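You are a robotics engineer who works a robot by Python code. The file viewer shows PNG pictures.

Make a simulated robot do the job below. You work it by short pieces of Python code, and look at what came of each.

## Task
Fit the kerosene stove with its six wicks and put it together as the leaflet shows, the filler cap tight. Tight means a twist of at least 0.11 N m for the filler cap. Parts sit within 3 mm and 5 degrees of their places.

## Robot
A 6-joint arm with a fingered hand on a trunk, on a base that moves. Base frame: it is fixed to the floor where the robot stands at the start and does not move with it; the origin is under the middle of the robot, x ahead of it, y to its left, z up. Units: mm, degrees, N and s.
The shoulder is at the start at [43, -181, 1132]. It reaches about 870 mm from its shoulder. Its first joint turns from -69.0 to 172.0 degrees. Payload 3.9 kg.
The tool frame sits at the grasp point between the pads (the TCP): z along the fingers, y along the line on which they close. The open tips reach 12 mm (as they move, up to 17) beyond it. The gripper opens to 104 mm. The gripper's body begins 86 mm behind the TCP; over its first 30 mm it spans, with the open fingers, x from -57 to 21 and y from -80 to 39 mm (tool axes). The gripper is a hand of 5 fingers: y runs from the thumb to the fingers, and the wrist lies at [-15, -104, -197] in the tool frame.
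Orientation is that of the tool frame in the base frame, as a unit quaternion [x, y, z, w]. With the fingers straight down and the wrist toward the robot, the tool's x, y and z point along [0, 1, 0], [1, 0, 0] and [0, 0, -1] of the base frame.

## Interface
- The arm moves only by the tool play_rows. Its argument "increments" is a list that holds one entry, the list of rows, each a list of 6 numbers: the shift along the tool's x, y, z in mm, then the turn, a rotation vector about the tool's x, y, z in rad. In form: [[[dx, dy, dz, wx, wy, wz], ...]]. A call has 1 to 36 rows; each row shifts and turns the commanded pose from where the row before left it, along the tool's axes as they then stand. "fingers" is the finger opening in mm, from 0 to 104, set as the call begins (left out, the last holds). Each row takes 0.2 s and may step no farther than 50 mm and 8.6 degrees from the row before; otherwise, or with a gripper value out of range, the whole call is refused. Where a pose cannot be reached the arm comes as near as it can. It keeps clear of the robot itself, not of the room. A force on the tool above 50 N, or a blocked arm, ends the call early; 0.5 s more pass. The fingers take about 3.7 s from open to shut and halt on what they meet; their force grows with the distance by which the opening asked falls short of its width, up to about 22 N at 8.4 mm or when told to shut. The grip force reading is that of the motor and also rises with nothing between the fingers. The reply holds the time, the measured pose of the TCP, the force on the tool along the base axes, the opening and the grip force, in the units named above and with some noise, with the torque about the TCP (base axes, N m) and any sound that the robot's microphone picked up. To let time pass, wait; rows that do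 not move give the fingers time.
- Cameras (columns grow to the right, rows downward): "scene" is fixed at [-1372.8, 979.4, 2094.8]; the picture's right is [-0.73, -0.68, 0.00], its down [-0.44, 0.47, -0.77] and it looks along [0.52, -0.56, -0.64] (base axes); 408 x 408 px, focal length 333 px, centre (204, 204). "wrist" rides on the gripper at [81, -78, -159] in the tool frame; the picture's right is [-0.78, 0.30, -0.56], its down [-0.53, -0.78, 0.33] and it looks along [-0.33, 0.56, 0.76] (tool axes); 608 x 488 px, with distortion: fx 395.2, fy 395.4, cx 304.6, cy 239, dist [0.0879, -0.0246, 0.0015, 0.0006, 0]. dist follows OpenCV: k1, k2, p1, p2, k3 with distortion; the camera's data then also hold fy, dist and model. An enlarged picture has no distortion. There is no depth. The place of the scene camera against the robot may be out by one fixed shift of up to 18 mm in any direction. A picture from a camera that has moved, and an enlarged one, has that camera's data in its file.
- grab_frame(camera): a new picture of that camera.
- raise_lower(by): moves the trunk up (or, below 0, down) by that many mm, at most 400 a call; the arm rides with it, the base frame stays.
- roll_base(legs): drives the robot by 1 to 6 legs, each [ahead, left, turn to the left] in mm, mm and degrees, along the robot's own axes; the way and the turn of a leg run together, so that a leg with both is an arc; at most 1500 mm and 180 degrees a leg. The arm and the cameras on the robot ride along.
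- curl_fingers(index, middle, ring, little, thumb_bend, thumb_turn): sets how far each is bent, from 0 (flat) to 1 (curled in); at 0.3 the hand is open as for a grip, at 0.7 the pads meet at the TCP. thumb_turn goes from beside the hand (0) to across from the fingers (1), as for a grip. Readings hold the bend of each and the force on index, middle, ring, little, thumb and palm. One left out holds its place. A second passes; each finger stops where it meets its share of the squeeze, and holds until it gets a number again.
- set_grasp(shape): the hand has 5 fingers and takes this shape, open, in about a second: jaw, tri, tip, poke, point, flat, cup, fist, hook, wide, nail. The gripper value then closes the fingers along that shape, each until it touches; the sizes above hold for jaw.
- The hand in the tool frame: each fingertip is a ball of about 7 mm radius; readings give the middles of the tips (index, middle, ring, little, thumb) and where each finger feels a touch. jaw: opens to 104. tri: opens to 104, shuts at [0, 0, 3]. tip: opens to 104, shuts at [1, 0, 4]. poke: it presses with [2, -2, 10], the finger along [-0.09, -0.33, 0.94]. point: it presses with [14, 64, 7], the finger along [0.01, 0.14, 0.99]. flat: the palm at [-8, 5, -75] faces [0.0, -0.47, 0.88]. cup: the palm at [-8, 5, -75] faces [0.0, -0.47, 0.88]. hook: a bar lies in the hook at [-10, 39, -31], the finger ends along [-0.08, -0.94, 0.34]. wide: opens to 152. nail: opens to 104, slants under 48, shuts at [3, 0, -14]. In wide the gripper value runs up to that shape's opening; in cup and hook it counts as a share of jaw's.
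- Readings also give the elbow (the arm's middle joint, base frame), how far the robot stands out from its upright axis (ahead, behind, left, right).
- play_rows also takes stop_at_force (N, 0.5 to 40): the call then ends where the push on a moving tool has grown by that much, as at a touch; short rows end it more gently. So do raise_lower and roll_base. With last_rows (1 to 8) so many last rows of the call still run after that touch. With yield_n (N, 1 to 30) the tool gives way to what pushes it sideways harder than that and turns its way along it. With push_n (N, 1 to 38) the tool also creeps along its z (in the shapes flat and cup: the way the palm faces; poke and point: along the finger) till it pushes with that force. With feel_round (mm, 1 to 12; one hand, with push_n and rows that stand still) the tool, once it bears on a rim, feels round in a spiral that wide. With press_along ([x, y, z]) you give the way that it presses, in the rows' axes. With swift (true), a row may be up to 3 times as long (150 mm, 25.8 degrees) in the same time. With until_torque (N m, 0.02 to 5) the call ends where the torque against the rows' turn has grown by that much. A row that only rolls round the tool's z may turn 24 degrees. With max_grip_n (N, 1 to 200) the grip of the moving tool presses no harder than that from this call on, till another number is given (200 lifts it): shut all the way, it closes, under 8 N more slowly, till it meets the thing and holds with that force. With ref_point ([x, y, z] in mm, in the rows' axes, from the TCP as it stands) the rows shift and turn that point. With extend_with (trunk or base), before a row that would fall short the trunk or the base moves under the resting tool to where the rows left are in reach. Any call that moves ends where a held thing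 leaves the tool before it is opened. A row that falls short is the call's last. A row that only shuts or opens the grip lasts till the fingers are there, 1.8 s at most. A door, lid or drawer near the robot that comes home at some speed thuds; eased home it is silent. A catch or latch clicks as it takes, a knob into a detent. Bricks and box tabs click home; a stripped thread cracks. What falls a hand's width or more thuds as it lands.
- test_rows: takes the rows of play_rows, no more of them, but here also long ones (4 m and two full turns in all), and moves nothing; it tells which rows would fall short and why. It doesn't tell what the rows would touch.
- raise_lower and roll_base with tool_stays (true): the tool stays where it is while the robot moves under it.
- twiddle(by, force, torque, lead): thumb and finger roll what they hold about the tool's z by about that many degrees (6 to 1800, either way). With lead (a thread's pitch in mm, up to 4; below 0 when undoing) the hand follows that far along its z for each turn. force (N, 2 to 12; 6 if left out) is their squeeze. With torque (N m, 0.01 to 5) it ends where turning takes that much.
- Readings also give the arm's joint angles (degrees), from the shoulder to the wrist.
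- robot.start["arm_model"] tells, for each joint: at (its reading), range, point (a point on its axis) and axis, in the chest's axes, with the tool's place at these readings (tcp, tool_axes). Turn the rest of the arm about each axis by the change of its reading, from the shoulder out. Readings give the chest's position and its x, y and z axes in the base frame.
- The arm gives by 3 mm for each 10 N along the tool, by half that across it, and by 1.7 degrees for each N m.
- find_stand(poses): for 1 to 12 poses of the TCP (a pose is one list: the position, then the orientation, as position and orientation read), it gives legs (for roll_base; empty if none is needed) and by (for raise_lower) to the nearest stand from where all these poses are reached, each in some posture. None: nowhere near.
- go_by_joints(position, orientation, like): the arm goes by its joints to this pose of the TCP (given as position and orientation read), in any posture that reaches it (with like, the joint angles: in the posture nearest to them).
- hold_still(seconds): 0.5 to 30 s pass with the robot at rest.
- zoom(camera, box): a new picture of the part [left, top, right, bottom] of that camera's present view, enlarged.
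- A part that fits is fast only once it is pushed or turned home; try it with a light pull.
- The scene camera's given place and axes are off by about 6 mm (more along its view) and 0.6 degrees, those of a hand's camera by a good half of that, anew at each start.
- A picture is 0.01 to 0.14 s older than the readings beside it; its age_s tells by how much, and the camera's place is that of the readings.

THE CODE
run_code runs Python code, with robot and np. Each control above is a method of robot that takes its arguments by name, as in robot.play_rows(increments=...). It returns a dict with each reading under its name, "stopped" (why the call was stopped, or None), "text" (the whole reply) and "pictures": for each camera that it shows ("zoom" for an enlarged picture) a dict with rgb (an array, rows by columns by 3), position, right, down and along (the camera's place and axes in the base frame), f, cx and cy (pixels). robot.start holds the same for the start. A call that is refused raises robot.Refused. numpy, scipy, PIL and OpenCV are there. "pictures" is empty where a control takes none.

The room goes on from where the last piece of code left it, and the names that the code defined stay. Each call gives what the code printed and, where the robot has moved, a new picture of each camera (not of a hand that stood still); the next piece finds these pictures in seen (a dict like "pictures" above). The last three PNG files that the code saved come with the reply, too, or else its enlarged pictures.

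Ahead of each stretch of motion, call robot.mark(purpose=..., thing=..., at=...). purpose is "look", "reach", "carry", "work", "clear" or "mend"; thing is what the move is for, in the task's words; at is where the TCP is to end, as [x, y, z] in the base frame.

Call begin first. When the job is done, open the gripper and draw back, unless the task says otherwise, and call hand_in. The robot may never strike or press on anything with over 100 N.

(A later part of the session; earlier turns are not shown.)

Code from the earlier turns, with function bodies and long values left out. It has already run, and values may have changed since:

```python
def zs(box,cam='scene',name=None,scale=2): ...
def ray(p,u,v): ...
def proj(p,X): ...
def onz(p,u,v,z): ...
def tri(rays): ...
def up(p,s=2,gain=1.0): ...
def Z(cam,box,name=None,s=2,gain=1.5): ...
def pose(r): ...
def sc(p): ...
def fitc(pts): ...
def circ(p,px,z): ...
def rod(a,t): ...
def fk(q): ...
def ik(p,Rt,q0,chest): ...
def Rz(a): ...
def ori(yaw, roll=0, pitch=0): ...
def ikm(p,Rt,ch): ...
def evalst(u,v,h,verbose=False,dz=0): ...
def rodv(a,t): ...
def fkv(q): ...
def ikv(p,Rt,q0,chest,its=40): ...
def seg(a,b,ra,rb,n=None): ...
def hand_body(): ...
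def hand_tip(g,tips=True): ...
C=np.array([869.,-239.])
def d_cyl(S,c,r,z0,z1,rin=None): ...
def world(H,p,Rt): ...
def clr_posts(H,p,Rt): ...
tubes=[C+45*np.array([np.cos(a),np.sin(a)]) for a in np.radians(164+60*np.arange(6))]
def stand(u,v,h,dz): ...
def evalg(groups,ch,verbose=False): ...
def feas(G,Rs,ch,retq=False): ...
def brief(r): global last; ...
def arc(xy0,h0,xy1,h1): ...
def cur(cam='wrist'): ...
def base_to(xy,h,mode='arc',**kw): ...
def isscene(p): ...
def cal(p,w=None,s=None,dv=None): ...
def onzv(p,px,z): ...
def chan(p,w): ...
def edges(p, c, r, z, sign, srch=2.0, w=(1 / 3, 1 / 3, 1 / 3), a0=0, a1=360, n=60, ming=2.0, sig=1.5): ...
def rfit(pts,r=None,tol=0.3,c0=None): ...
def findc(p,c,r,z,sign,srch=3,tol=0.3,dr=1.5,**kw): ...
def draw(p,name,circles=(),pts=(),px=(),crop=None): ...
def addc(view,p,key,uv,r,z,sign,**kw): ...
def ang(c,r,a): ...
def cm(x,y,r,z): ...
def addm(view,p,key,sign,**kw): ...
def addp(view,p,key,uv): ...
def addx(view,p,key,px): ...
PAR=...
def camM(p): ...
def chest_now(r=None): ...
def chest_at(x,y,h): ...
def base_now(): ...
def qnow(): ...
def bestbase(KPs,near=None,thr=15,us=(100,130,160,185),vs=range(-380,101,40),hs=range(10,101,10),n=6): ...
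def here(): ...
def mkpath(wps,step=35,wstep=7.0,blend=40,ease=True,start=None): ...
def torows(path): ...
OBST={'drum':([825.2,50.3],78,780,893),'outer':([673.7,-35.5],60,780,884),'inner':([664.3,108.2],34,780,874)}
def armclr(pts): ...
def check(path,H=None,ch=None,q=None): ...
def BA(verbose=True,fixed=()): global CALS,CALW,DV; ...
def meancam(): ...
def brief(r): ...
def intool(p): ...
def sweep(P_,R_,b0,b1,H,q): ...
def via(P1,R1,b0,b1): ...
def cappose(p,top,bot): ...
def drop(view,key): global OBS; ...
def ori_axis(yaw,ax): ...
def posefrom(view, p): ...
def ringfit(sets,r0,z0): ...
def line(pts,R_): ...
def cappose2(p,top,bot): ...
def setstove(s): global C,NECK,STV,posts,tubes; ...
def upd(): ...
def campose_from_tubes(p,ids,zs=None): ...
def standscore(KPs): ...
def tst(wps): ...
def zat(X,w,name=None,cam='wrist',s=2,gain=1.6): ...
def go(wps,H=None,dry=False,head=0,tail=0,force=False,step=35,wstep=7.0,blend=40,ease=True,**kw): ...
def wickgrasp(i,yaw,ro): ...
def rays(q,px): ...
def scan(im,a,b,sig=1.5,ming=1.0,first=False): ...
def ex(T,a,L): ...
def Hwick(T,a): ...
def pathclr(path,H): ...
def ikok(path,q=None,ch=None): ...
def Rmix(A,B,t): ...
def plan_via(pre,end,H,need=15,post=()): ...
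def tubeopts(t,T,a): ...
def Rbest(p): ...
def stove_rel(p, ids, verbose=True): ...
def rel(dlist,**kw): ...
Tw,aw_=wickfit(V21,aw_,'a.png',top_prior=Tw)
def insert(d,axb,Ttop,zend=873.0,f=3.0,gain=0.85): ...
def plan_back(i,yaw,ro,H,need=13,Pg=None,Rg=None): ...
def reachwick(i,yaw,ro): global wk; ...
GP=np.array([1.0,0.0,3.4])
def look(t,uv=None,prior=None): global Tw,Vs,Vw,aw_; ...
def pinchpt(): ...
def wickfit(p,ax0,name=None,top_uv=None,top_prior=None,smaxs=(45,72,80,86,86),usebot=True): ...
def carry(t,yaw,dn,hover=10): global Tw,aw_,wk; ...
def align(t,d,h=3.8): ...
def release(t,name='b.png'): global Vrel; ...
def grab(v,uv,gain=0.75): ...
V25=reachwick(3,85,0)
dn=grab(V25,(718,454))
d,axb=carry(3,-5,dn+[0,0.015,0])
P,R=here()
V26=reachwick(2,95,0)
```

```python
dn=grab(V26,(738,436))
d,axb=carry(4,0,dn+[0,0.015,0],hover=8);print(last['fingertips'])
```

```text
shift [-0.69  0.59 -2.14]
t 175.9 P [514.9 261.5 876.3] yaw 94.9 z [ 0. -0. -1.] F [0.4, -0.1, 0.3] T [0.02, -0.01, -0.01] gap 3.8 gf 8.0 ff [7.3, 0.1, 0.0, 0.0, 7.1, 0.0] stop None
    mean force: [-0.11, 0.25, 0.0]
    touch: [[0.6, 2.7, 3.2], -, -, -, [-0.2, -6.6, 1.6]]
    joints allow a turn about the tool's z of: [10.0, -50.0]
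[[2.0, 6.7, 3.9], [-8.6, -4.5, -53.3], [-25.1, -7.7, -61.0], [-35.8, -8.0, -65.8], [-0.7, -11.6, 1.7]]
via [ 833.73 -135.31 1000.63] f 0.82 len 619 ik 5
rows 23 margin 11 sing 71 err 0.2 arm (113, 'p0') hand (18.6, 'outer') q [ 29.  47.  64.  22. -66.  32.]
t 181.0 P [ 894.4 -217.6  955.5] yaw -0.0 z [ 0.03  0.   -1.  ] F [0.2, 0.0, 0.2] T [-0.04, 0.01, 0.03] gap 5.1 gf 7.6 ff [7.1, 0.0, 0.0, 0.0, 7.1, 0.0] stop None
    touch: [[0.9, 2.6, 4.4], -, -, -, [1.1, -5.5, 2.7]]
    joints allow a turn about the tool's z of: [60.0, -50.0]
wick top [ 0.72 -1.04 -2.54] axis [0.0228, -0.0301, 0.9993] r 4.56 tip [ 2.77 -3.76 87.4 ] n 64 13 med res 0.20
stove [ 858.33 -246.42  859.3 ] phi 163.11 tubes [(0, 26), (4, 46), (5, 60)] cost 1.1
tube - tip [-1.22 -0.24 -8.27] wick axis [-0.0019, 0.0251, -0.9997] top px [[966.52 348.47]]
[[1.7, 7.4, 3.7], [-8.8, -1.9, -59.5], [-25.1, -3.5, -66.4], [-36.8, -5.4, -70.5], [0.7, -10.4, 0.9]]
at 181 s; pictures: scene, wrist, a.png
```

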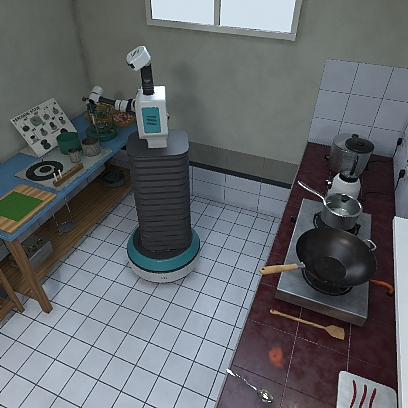

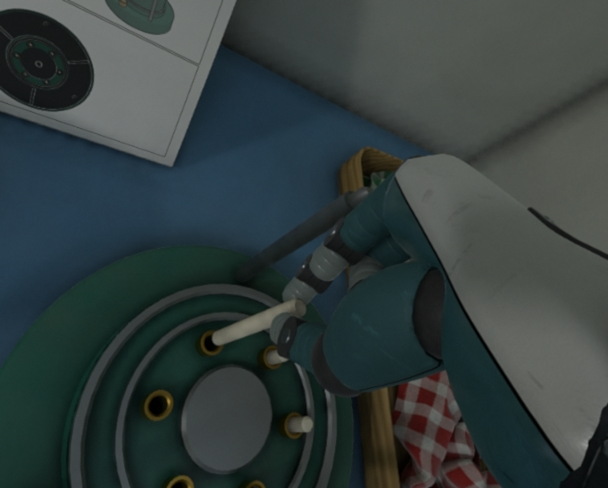

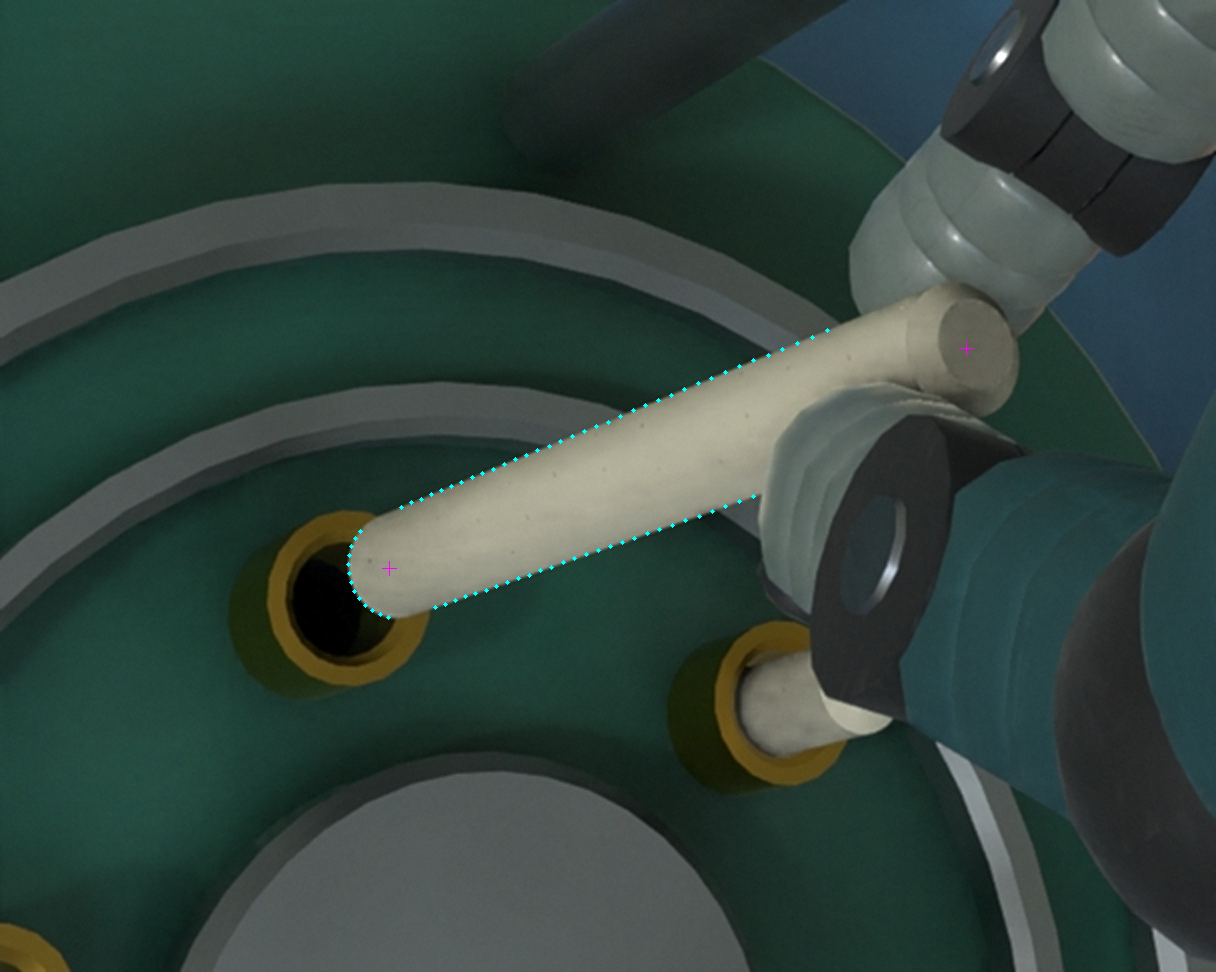

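```python
d,axb=look(4,uv=(976,346))
P,R=here();c_=min(clr_posts(hand_tip(20),P-[0,0,z],R) for z in (20,50,84));print(c_);assert c_>12 and np.hypot(*d[:2])<2.6
r=insert(d,axb,Tw,zend=871.5,f=2.5)
P,R=here()
assert (P+R@Tw)[2]<877
release(4)
V27=reachwick(1,102,0)
```

```text
wick top [ 0.63 -0.94 -3.41] axis [0.027, -0.0344, 0.999] r 4.55 tip [ 3.05 -4.04 86.5 ] n 64 13 med res 0.20
stove [ 858.34 -246.42  859.28] phi 163.11 tubes [(0, 26), (4, 45), (5, 60)] cost 1.2
tube - tip [-0.91 -0.52 -9.19] wick axis [-0.0062, 0.0292, -0.9996] top px [[975.36 345.05]]
20.005530343306162
t 186.0 P [ 894.4 -214.4  871.6] yaw -0.0 z [ 0.03  0.   -1.  ] F [0.5, 0.2, 1.7] T [-0.01, 0.02, 0.02] gap 5.1 gf 8.0 ff [7.2, 0.0, 0.0, 0.1, 7.2, 0.0] stop stopped in row 22: the force on the tool changed by as much as was asked; the commanded pose now lies on the row's line, as far along as the tool got
    touch: [[0.5, 2.9, 3.7], -, -, -, [-0.3, -5.5, 2.9]]
    joints allow a turn about the tool's z of: [50.0, -40.0]
    stopped in row 22: the force on the tool changed by as much as was asked; the commanded pose now lies on the row's line, as far along as the tool got
wick top z if unslipped 874.9857999531298
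t 188.0 P [ 891.4 -214.4  895.5] yaw -0.0 z [ 0.03  0.   -1.  ] F [0.3, -0.5, -0.2] T [0.0, 0.01, 0.0] gap 20.0 gf 0.1 ff [0.0, 0.1, 0.0, 0.0, 0.1, 0.0] stop None
    joints allow a turn about the tool's z of: [50.0, -50.0]
via [ 891.4 -214.4  940. ] [ 831.4 -114.4 1000. ] f 0.2 ik 4
rows 24 margin 9 sing 72 err 0.2 arm (68, 'p0') hand (22.8, 'posts') q [ 42. -13.  60.  17. -77. -47.]
t 193.9 P [506.  301.8 876.8] yaw 101.7 z [-0.01 -0.   -1.  ] F [0.2, -0.7, 0.7] T [0.02, 0.01, 0.0] gap 20.0 gf 0.1 ff [0.0, 0.0, 0.0, 0.0, 0.0, 0.1] stop None
    joints allow a turn about the tool's z of: [10.0, -30.0]
aim [502.05 300.33 875.6 ] needed shift (tool) [ 3.99 -0.41  1.53] top px [[715.32 432.68]]
at 194 s; pictures: scene, wrist, b.png, a.png
```

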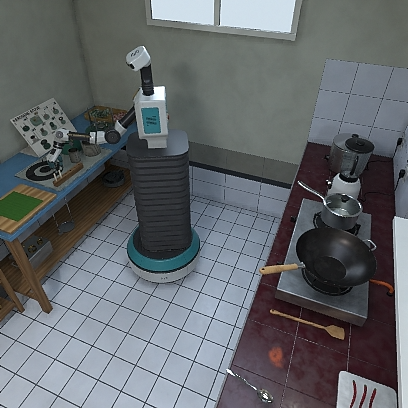

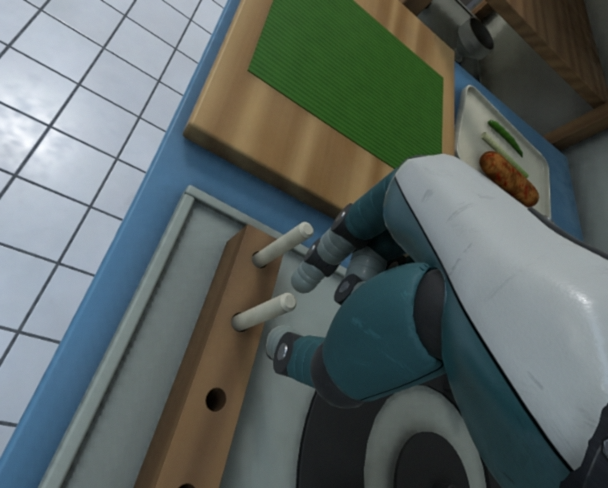

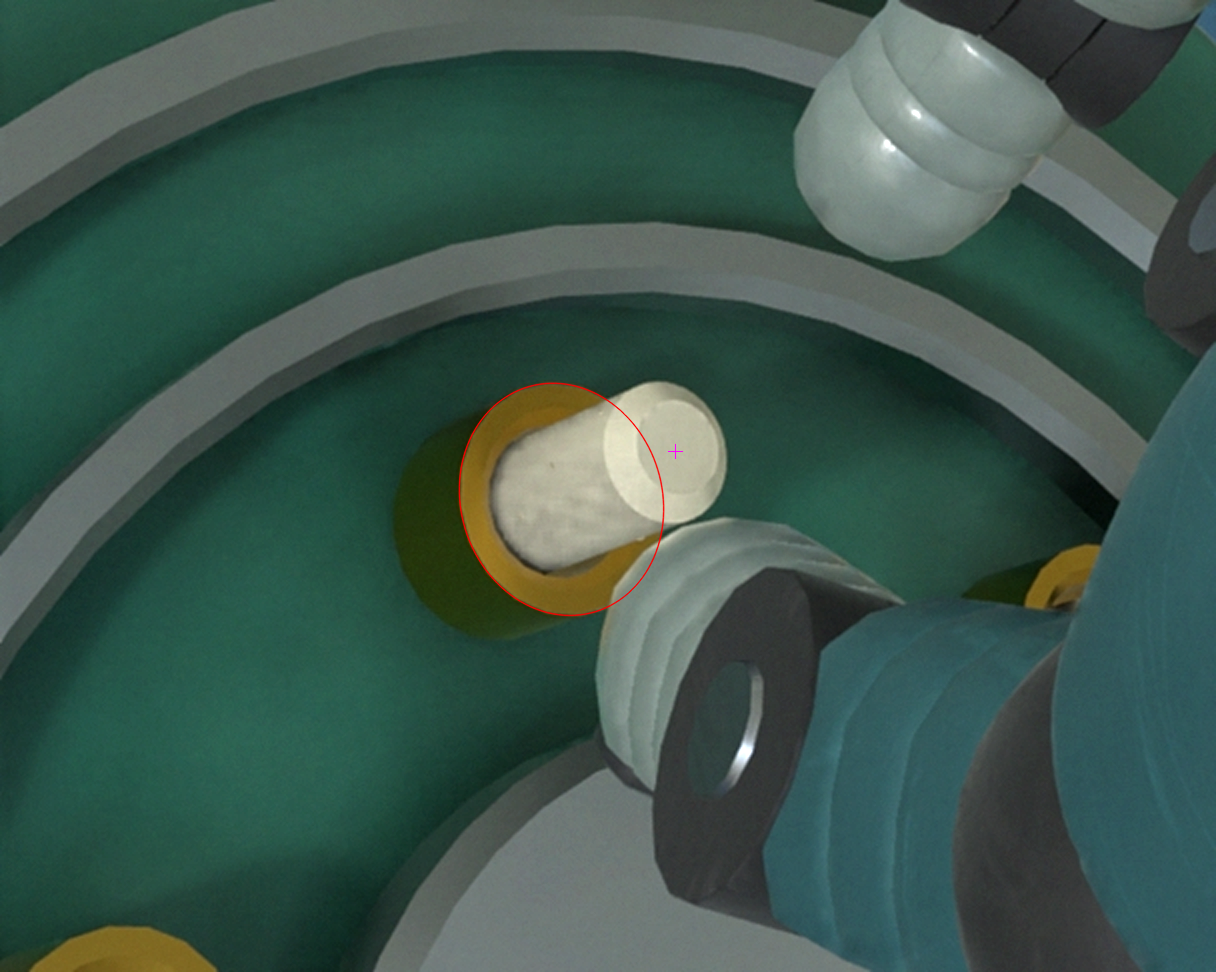

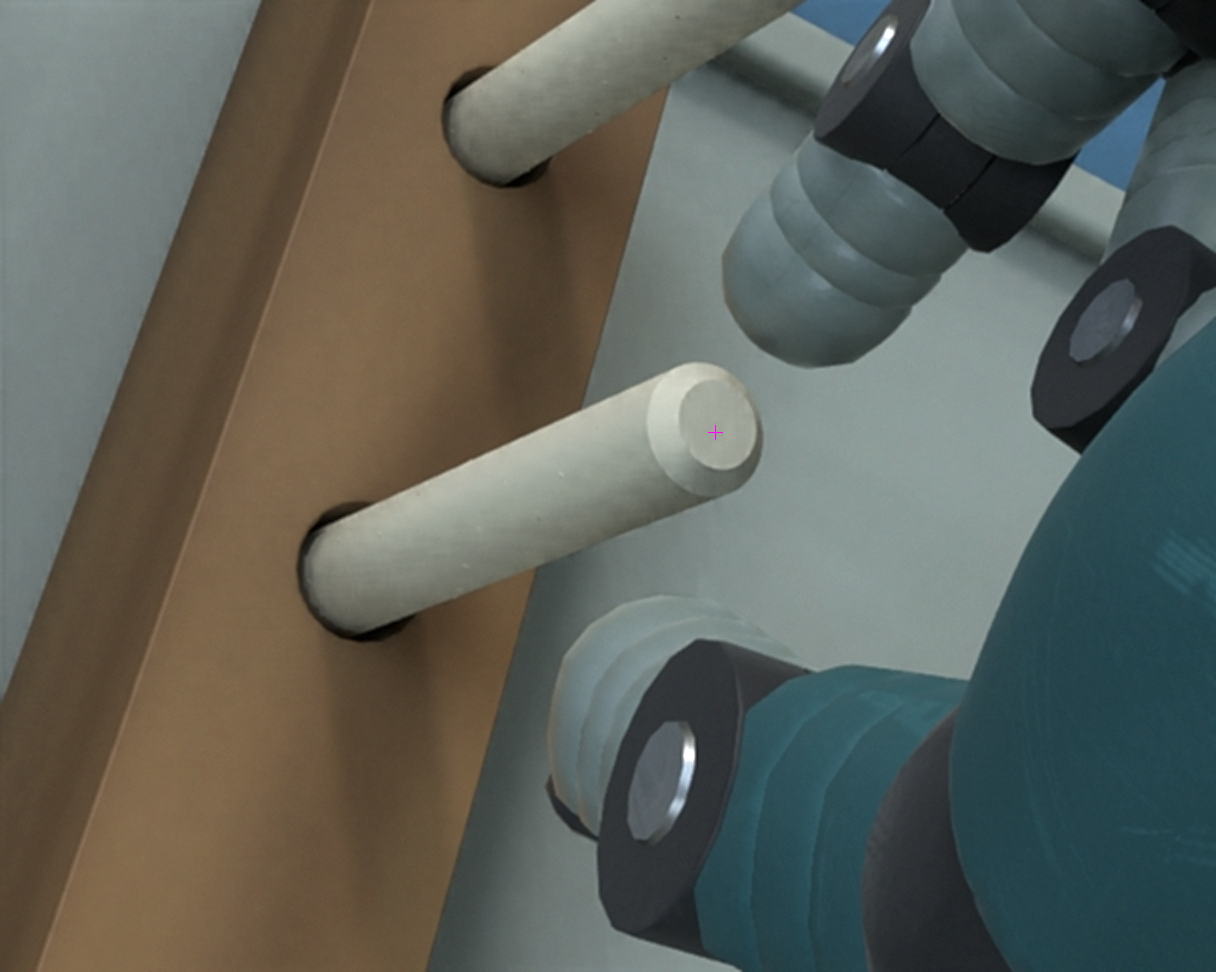

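```python
dn=grab(V27,(717,425),gain=0.85)
a_=dn+[0,-0.028,0];tubeopts(0,pinchpt()-5.5*a_,a_);tubeopts(5,pinchpt()-5.5*a_,a_)
d,axb=carry(0,60,dn+[0,0.012,0],hover=8);print(last['fingertips'])
```

```text
shift [4.04 0.13 1.84]
t 195.4 P [502.1 300.6 875.8] yaw 101.7 z [-0.01 -0.   -1.  ] F [-0.1, 0.7, 0.3] T [0.01, -0.01, 0.02] gap 3.1 gf 8.0 ff [7.1, 0.0, 0.0, 0.1, 6.5, 0.0] stop None
    mean force: [-0.07, -0.05, 0.32]
    touch: [[2.0, 1.6, 3.7], -, -, -, [2.5, -6.2, 2.9]]
    joints allow a turn about the tool's z of: [10.0, -30.0]
[[0.6, 6.2, 4.0], [-7.9, -3.5, -53.4], [-24.6, -7.1, -61.3], [-36.0, -8.0, -66.2], [-0.1, -11.9, 3.6]]
tube 0 [(-40, 12, 20), (-35, 15, 23), (-30, 18, 24), (-25, 21, 22), (-20, 24, 20), (-15, 27, 21), (-10, 29, 16), (-5, 32, 14), (0, 34, 12), (5, 36, 9), (10, 38, 5), (45, 35, 6), (50, 33, 9), (55, 30, 11), (60, 26, 12), (65, 22, 13), (70, 19, 14), (75, 16, 11), (80, 15, 7)]
tube 5 [(0, 13, 24), (5, 16, 23), (10, 19, 22), (15, 22, 21), (20, 25, 20), (25, 28, 20), (30, 30, 19), (35, 32, 19), (40, 34, 18), (45, 37, 18), (50, 38, 17), (55, 39, 15), (60, 38, 12), (65, 36, 7)]
via [ 816.07 -151.   1025.65] f 0.84 len 658 ik 4
rows 24 margin 9 sing 39 err 0.1 arm (111, 'p1') hand (16.4, 'posts') q [  4.  72.  74.  93. -55. -34.]
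t 201.5 P [ 815.9 -228.2  957.4] yaw 60.2 z [ 0.01  0.03 -1.  ] F [-0.2, 0.0, 0.0] T [0.03, -0.01, 0.01] gap 3.1 gf 8.6 ff [7.3, 0.0, 0.0, 0.0, 6.8, 0.0] stop None
    touch: [[1.6, 1.7, 3.3], -, -, -, [1.5, -6.3, 2.9]]
    joints allow a turn about the tool's z of: [10.0, -30.0]
wick top [ 2.34 -0.78 -1.71] axis [-0.0251, -0.0366, 0.999] r 4.57 tip [ 0.09 -4.08 88.2 ] n 63 13 med res 0.18
stove [ 859.75 -245.36  859.72] phi 163.20 tubes [(0, 43), (5, 59)] cost 1.3
tube - tip [  0.47  -3.17 -10.06] wick axis [0.0134, -0.0144, -0.9998] top px [[960.01 321.19]]
[[0.6, 6.2, 4.0], [-8.4, -1.8, -59.9], [-24.5, -4.4, -65.1], [-37.0, -4.8, -70.3], [0.0, -11.6, 3.2]]
at 202 s; pictures: scene, wrist, a.png
```

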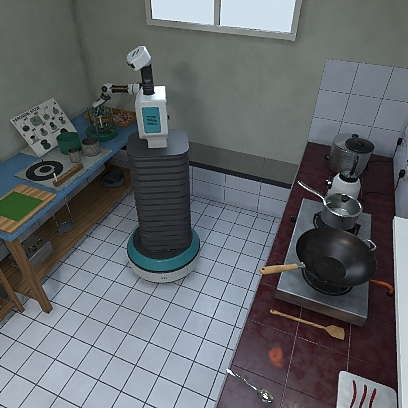

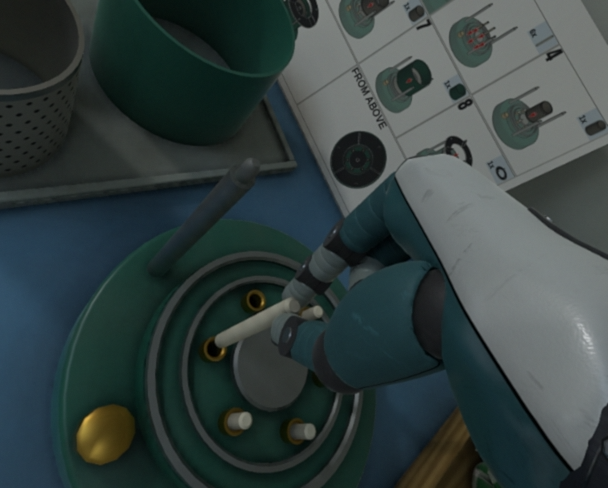

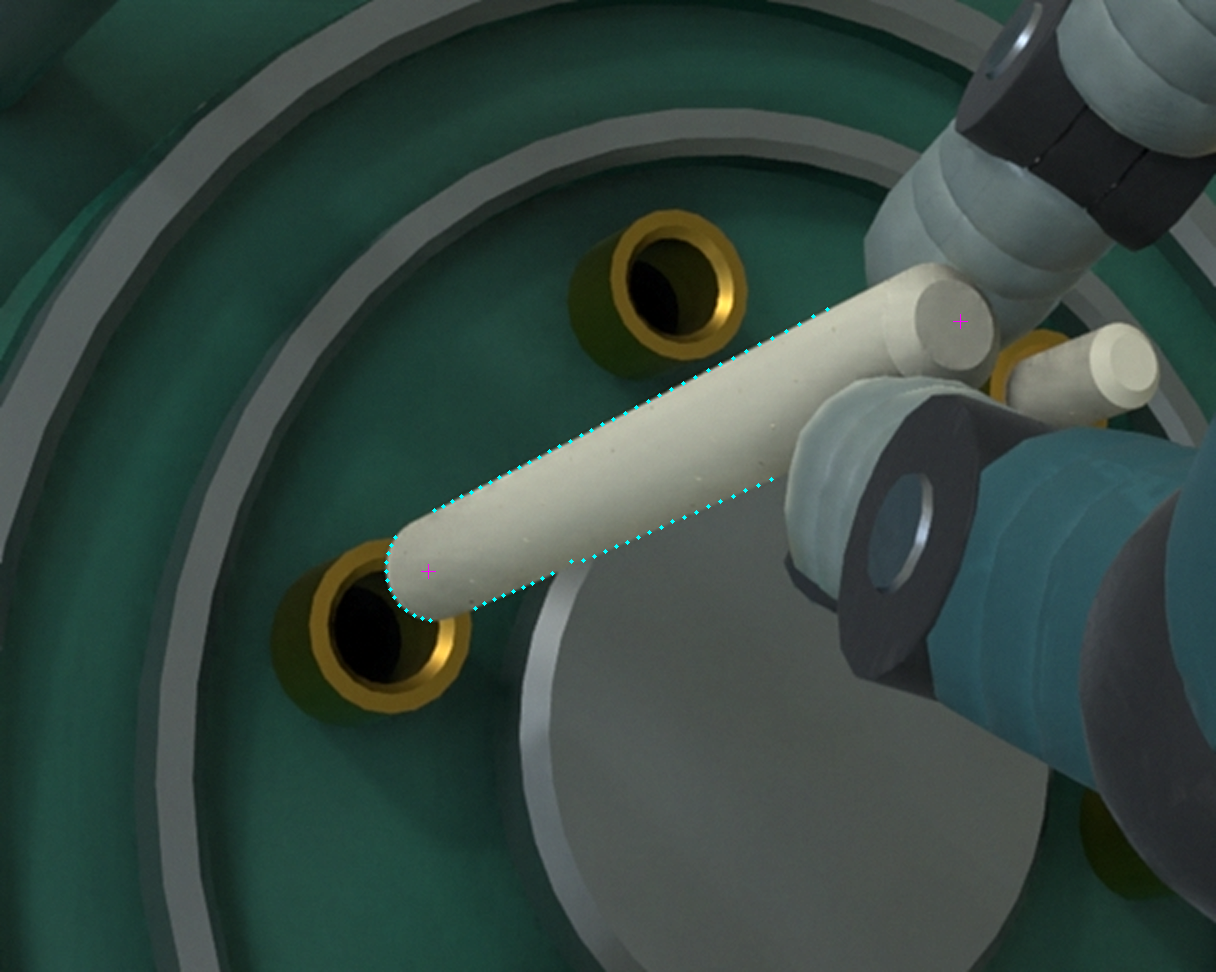

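```python
d,axb=look(0,uv=(954,324))
d,axb=align(0,d,h=4.2)
assert np.hypot(*d[:2])<2.8 and d[2]<-1.2
r=insert(d,axb,Tw,zend=871.5,f=2.5)
P,R=here()
assert (P+R@Tw)[2]<877
release(0)
V28=reachwick(0,105,0)
```

```text
wick top [ 2.36 -0.84 -1.07] axis [-0.0276, -0.0338, 0.999] r 4.58 tip [-0.12 -3.88 88.85] n 63 13 med res 0.24
stove [ 859.8  -245.36  859.62] phi 163.20 tubes [(0, 45), (5, 60)] cost 1.5
tube - tip [ 0.23 -3.25 -9.52] wick axis [0.017, -0.0132, -0.9998] top px [[954.25 323.8 ]]
clearance below 20.415145655542908
rows 3 margin 58 sing 39 err 0.1 arm (105, 'p1') hand (1000000000.0, '') q [  6.  71.  73.  93. -57. -35.]
t 203.0 P [ 818.5 -233.5  952.3] yaw 60.2 z [-0.01  0.05 -1.  ] F [0.0, 0.1, 0.6] T [-0.01, 0.0, 0.01] gap 3.1 gf 8.2 ff [7.4, 0.0, 0.1, 0.0, 6.9, 0.1] stop None
    touch: [[1.9, 2.5, 3.4], -, -, -, [2.0, -5.8, 2.7]]
    joints allow a turn about the tool's z of: [20.0, -30.0]
wick top [ 2.36 -0.79 -1.18] axis [-0.0269, -0.0346, 0.999] r 4.57 tip [-0.06 -3.9  88.74] n 63 13 med res 0.19
stove [ 859.31 -245.19  859.66] phi 163.08 tubes [(0, 44), (5, 59)] cost 1.3
tube - tip [-0.59  0.56 -3.35] wick axis [0.0005, 0.0035, -1.0] top px [[916.57 315.26]]
t 207.7 P [ 818.6 -233.9  872.7] yaw 60.2 z [-0.    0.05 -1.  ] F [0.1, -0.4, 2.1] T [-0.01, -0.01, 0.02] gap 3.9 gf 8.0 ff [7.4, 0.0, 0.0, 0.0, 6.5, 0.0] stop stopped in row 21: the force on the tool changed by as much as was asked; the commanded pose now lies on the row's line, as far along as the tool got
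    touch: [[1.6, 2.7, 3.2], -, -, -, [2.7, -5.5, 3.0]]
    joints allow a turn about the tool's z of: [150.0, -20.0]
    stopped in row 21: the force on the tool changed by as much as was asked; the commanded pose now lies on the row's line, as far along as the tool got
wick top z if unslipped 873.9081192550191
t 209.8 P [ 817.4 -235.2  895.6] yaw 60.2 z [-0.    0.04 -1.  ] F [-0.9, -0.4, -0.1] T [-0.02, 0.02, 0.02] gap 21.5 gf 0.1 ff [0.1, 0.0, 0.1, 0.1, 0.0, 0.1] stop None
    joints allow a turn about the tool's z of: [150.0, -20.0]
via [ 817.4 -235.2  940. ] [ 827.4 -135.2 1000. ] f 0.17 ik 4
rows 25 margin 7 sing 46 err 0.1 arm (62, 'p1') hand (16.4, 'posts') q [ 50. -15.  45.  18. -70. -50.]
t 215.4 P [490.6 341.3 876.7] yaw 104.9 z [-0. -0. -1.] F [-0.5, -0.6, -1.0] T [0.03, -0.06, 0.04] gap 21.5 gf 0.0 ff [0.0, 0.1, 0.0, 0.0, 0.1, 0.0] stop None
    joints allow a turn about the tool's z of: [10.0, -10.0]
aim [489.5  339.88 875.6 ] needed shift (tool) [ 1.31 -1.15  1.05] top px [[715.93 432.7 ]]
at 215 s; pictures: scene, wrist, b.png, a.png
```

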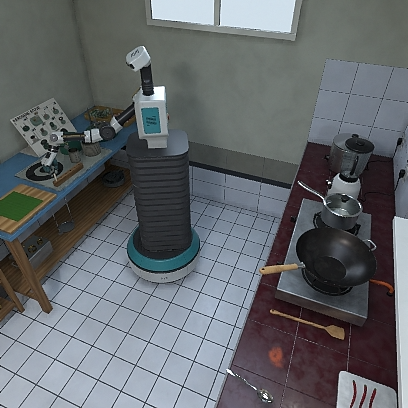

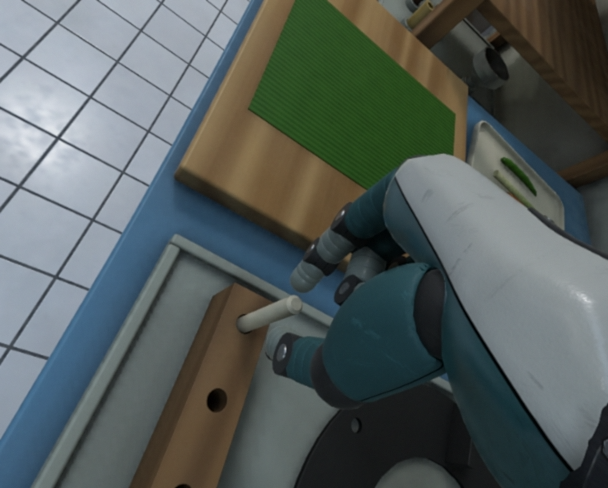

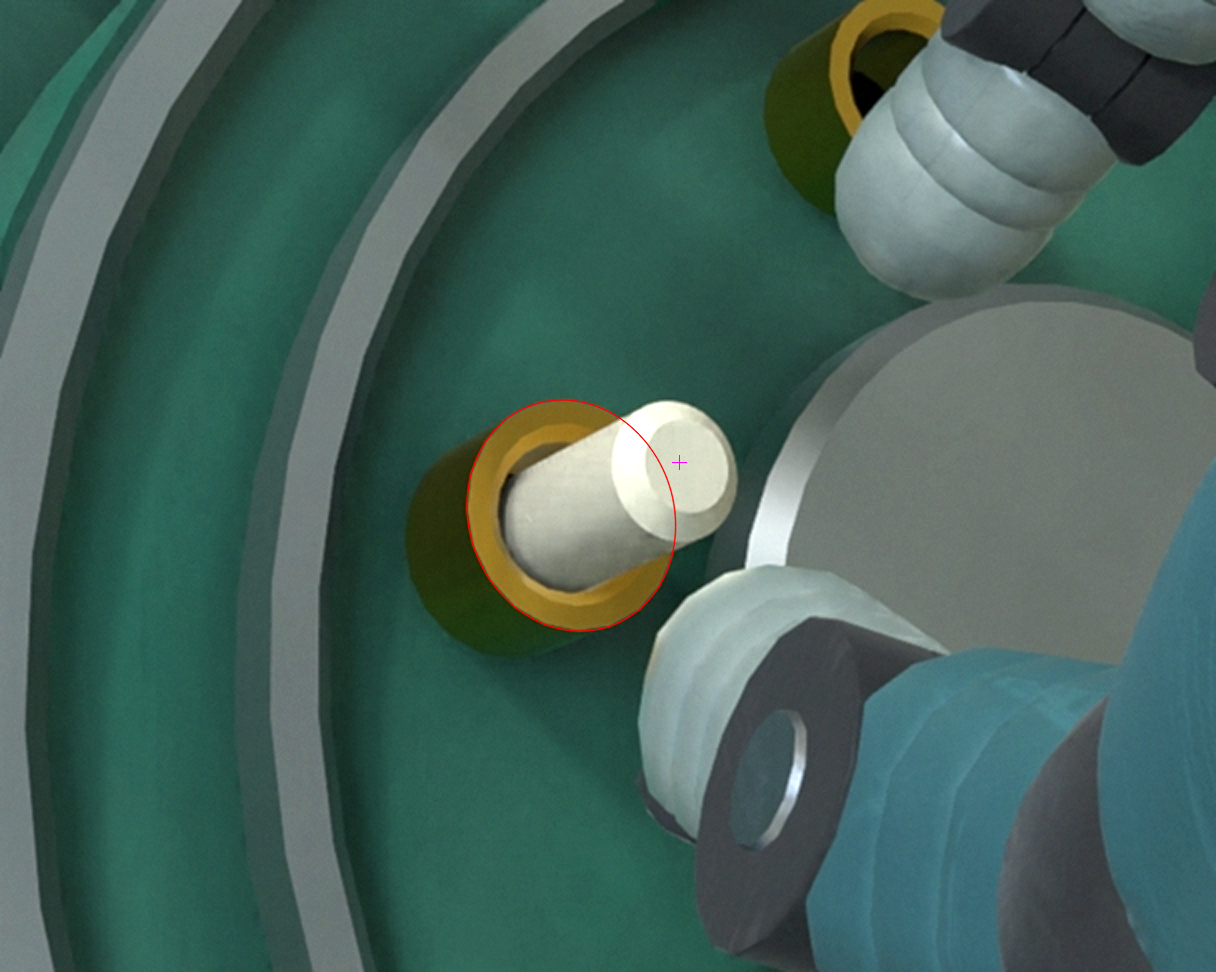

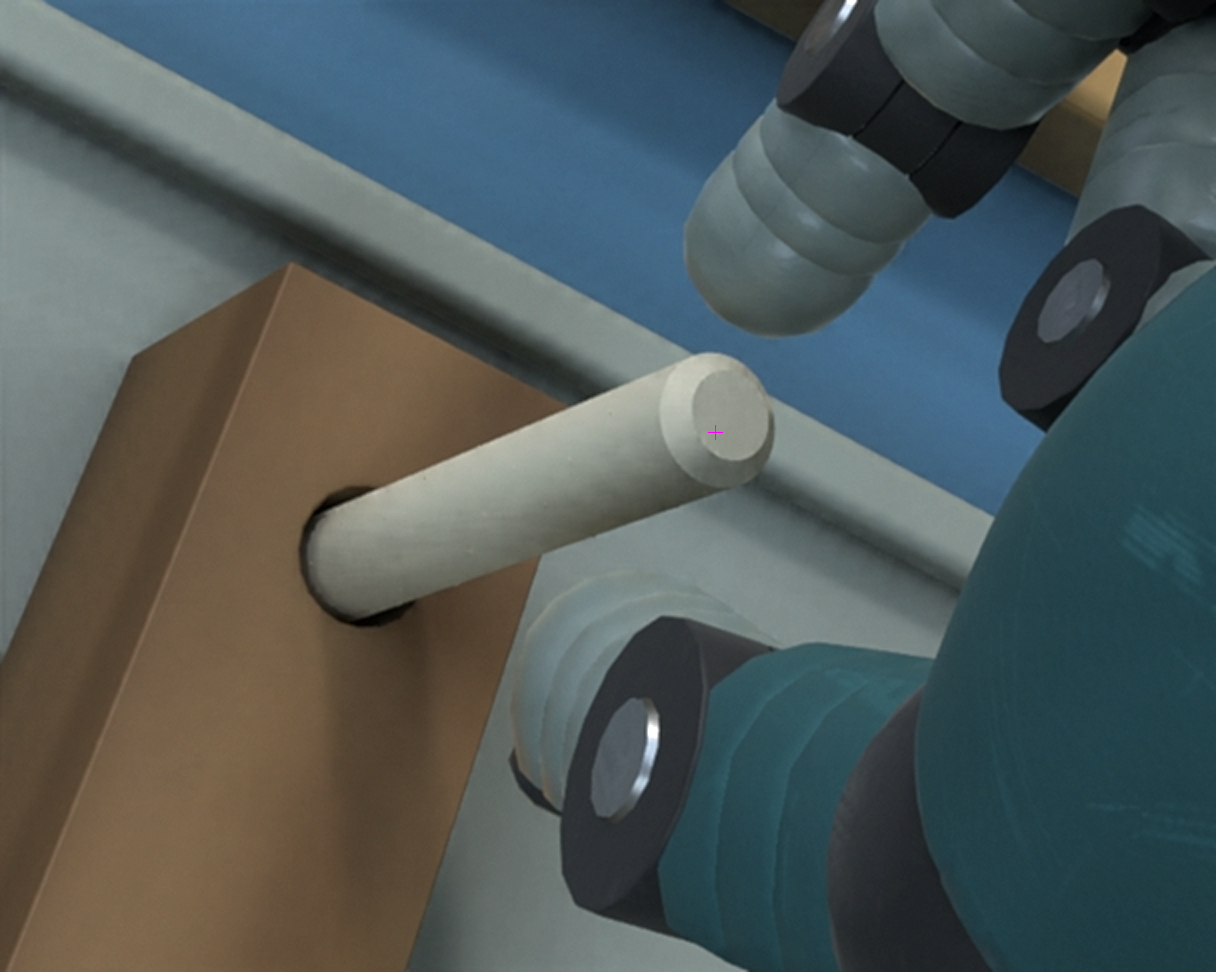

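```python
setstove([858.7,-245.6,163.15])
def grab(v,uv,gain=0.75):
    R_=Rbest(v);P_=(here()[0]+v['position']-R_@meancam()[0])/2;q=intool(v);d=rays(q,uv)[0];dn=R_.T@[0,0,-1.]
    top=q['position']+d*((P_[2]-PAR['wz'])-q['position']@dn)/(d@dn);sh=top+5.8*dn-GP;print('shift',sh)
    r=brief(robot.play_rows(increments=[[[*map(float,sh*gain),0,0,0]]+[[0.]*6]*4],fingers=0,max_grip_n=8));print(r['fingertips'])
    assert r['fingertips'][0][1]-r['fingertips'][4][1]>16 and r['finger forces'][0]>4
    return dn
def look(t,uv=None,prior=None):
    global Tw,aw_,Vw,Vs
    P,R=here();Vw=zat(P-[0,0,52],170,None,gain=1.5);Vs=zat([*C,859],280,None,gain=1.8)
    Tw,aw_=wickfit(Vw,aw_,'a.png',top_uv=None if uv is None else np.array(uv,float),top_prior=prior)
    xs_,Rb,Pb=stove_rel(Vs,range(6));d=np.r_[ang(xs_,46,xs_[3]+60*t),xs_[2]]-Rb@(Tw+90*aw_)
    print('tube - tip',d,'wick axis',(Rb@aw_).round(4).tolist(),'top px',proj(intool(Vw),Tw));return d,Rb@aw_
dn=grab(V28,(731,415),gain=0.8)
d,axb=carry(5,50,dn+[0,0.008,0],hover=8);print(last['fingertips'])
```

```text
shift [0.69 0.54 1.35]
t 217.0 P [490.4 342.5 874.7] yaw 104.9 z [-0. -0. -1.] F [0.4, -0.2, 0.0] T [0.01, -0.03, 0.02] gap 3.6 gf 5.8 ff [4.4, 0.0, 0.1, 0.0, 4.4, 0.0] stop None
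    mean force: [-0.04, -0.01, 0.26]
    touch: [[2.1, 2.7, 4.0], -, -, -, [2.0, -5.7, 3.6]]
    joints allow a turn about the tool's z of: [10.0, -10.0]
[[0.1, 8.4, 3.4], [-8.9, -3.5, -52.7], [-24.8, -6.5, -60.8], [-36.8, -8.5, -66.2], [0.0, -10.8, 3.0]]
via [ 819.07 -120.8  1000.6 ] f 0.85 len 665 ik 4
rows 24 margin 7 sing 54 err 0.2 arm (114, 'p1') hand (20.7, 'posts') q [ 20.  60.  69.  70. -61. -23.]
t 222.3 P [ 847.4 -203.6  959.7] yaw 50.2 z [ 0.01  0.02 -1.  ] F [0.0, 0.0, -1.3] T [0.0, 0.01, 0.02] gap 3.6 gf 7.7 ff [7.2, 0.0, 0.1, 0.1, 7.1, 0.0] stop None
    touch: [[3.1, 2.7, 3.9], -, -, -, [3.0, -5.0, 3.5]]
    joints allow a turn about the tool's z of: [130.0, -30.0]
wick top [-2.94  3.59  3.37] axis [0.6952, -0.7183, 0.0271] r 4.43 tip [ 59.63 -61.06   5.81] n 19 0 med res 1.58
stove [ 859.53 -246.06  859.9 ] phi 163.19 tubes [(0, 45), (1, 29), (2, 39), (3, 42), (4, 25), (5, 44)] cost 4.0
tube - tip [ 86.29  10.38 -92.33] wick axis [-0.9933, -0.1073, -0.0441] top px [[977.6  308.39]]
[[0.6, 7.8, 3.8], [-9.2, -2.2, -57.3], [-24.6, -3.8, -65.7], [-38.0, -6.4, -69.9], [0.4, -9.7, 3.8]]
at 222 s; pictures: scene, wrist, a.png
```

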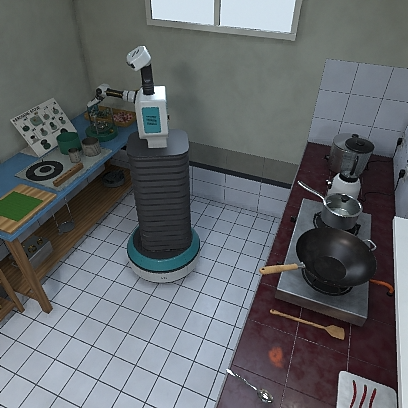

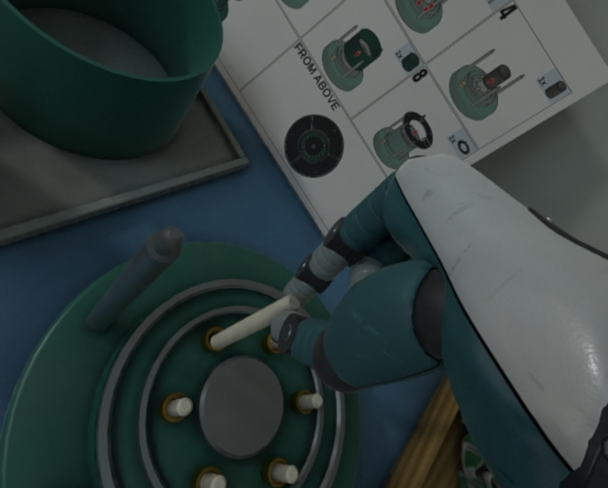

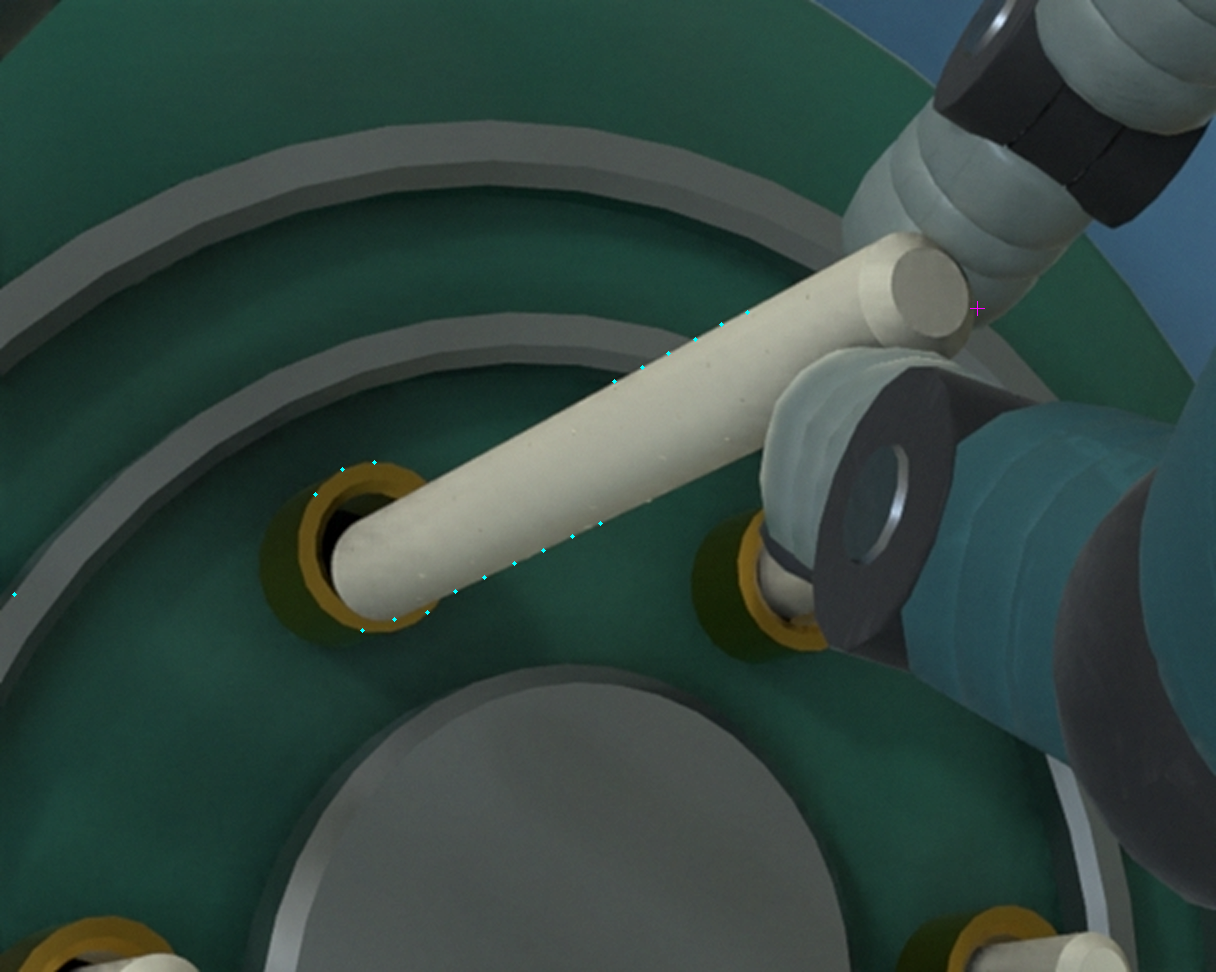

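```python
_pp=pinchpt
def pinchpt():
    p=_pp();p[0]=4.4;return p
aw_=np.array([0,-0.04,1.]);d,axb=look(5,uv=(930,292))
```

```text
wick top [ 3.91 -0.37 -2.85] axis [-0.0123, -0.0683, 0.9976] r 4.55 tip [ 2.8  -6.51 86.94] n 64 13 med res 0.21
stove [ 859.53 -246.05  859.91] phi 163.19 tubes [(0, 46), (1, 28), (2, 39), (3, 45), (4, 25), (5, 45)] cost 3.9
tube - tip [  6.56   2.83 -12.49] wick axis [-0.0197, -0.0365, -0.9991] top px [[929.65 291.7 ]]
at 222 s; pictures: a.png
```

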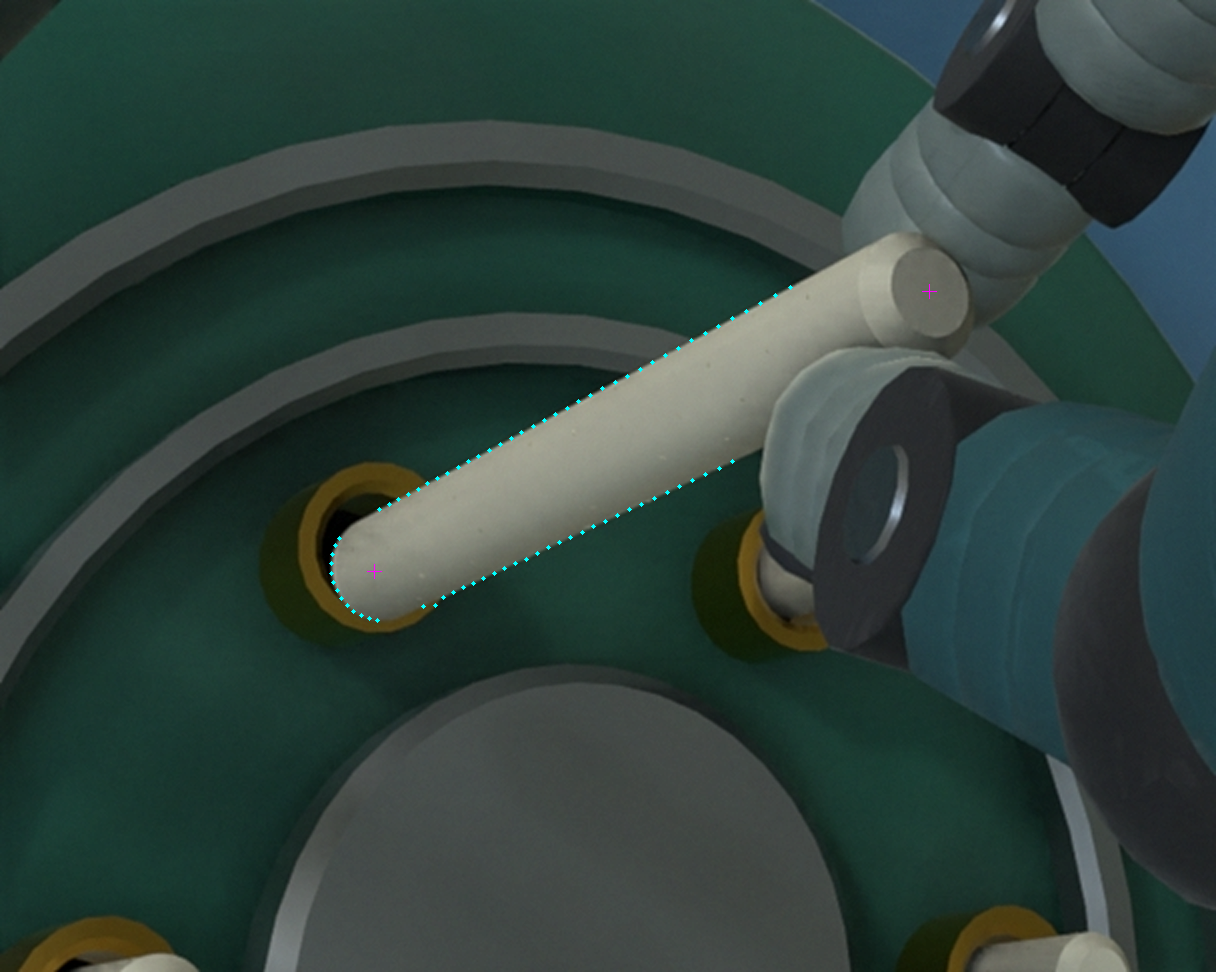

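```python
d,axb=align(5,d,h=4.2)
assert np.hypot(*d[:2])<2.8 and d[2]<-1.2
r=insert(d,axb,Tw,zend=871.5,f=2.5)
P,R=here();v=zat(P-[0,0,10],150,'b.png',gain=2.2)
```

```text
clearance below 34.97873085248012
rows 4 margin 54 sing 54 err 0.1 arm (103, 'p1') hand (1000000000.0, '') q [ 18.  61.  69.  73. -58. -24.]
t 223.5 P [ 852.6 -202.9  949.8] yaw 50.1 z [ 0.04  0.06 -1.  ] F [0.7, 0.2, -0.3] T [-0.01, -0.03, -0.03] gap 3.6 gf 7.5 ff [7.2, 0.1, 0.0, 0.0, 7.1, 0.0] stop None
    touch: [[3.0, 3.3, 4.6], -, -, -, [2.5, -4.3, 2.5]]
    joints allow a turn about the tool's z of: [130.0, -30.0]
wick top [ 3.94 -0.41 -2.74] axis [-0.0132, -0.0684, 0.9976] r 4.54 tip [ 2.75 -6.57 87.05] n 64 13 med res 0.16
stove [ 858.77 -246.07  859.57] phi 163.19 tubes [(0, 46), (2, 24), (3, 45), (4, 35), (5, 46)] cost 2.2
tube - tip [-1.41 -0.27 -3.  ] wick axis [0.0035, 0.0009, -1.0] top px [[943.39 286.22]]
t 228.2 P [ 852.  -203.5  872.8] yaw 50.1 z [ 0.04  0.06 -1.  ] F [-0.2, -0.6, 1.2] T [-0.01, -0.03, -0.01] gap 3.6 gf 7.6 ff [6.9, 0.0, 0.0, 0.0, 6.7, 0.1] stop stopped in row 21: the force on the tool changed by as much as was asked; the commanded pose now lies on the row's line, as far along as the tool got
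    touch: [[3.1, 2.6, 3.6], -, -, -, [2.7, -5.0, 3.4]]
    joints allow a turn about the tool's z of: [120.0, -20.0]
    stopped in row 21: the force on the tool changed by as much as was asked; the commanded pose now lies on the row's line, as far along as the tool got
wick top z if unslipped 875.5423338942965
at 228 s; pictures: scene, wrist, a.png, b.png
```

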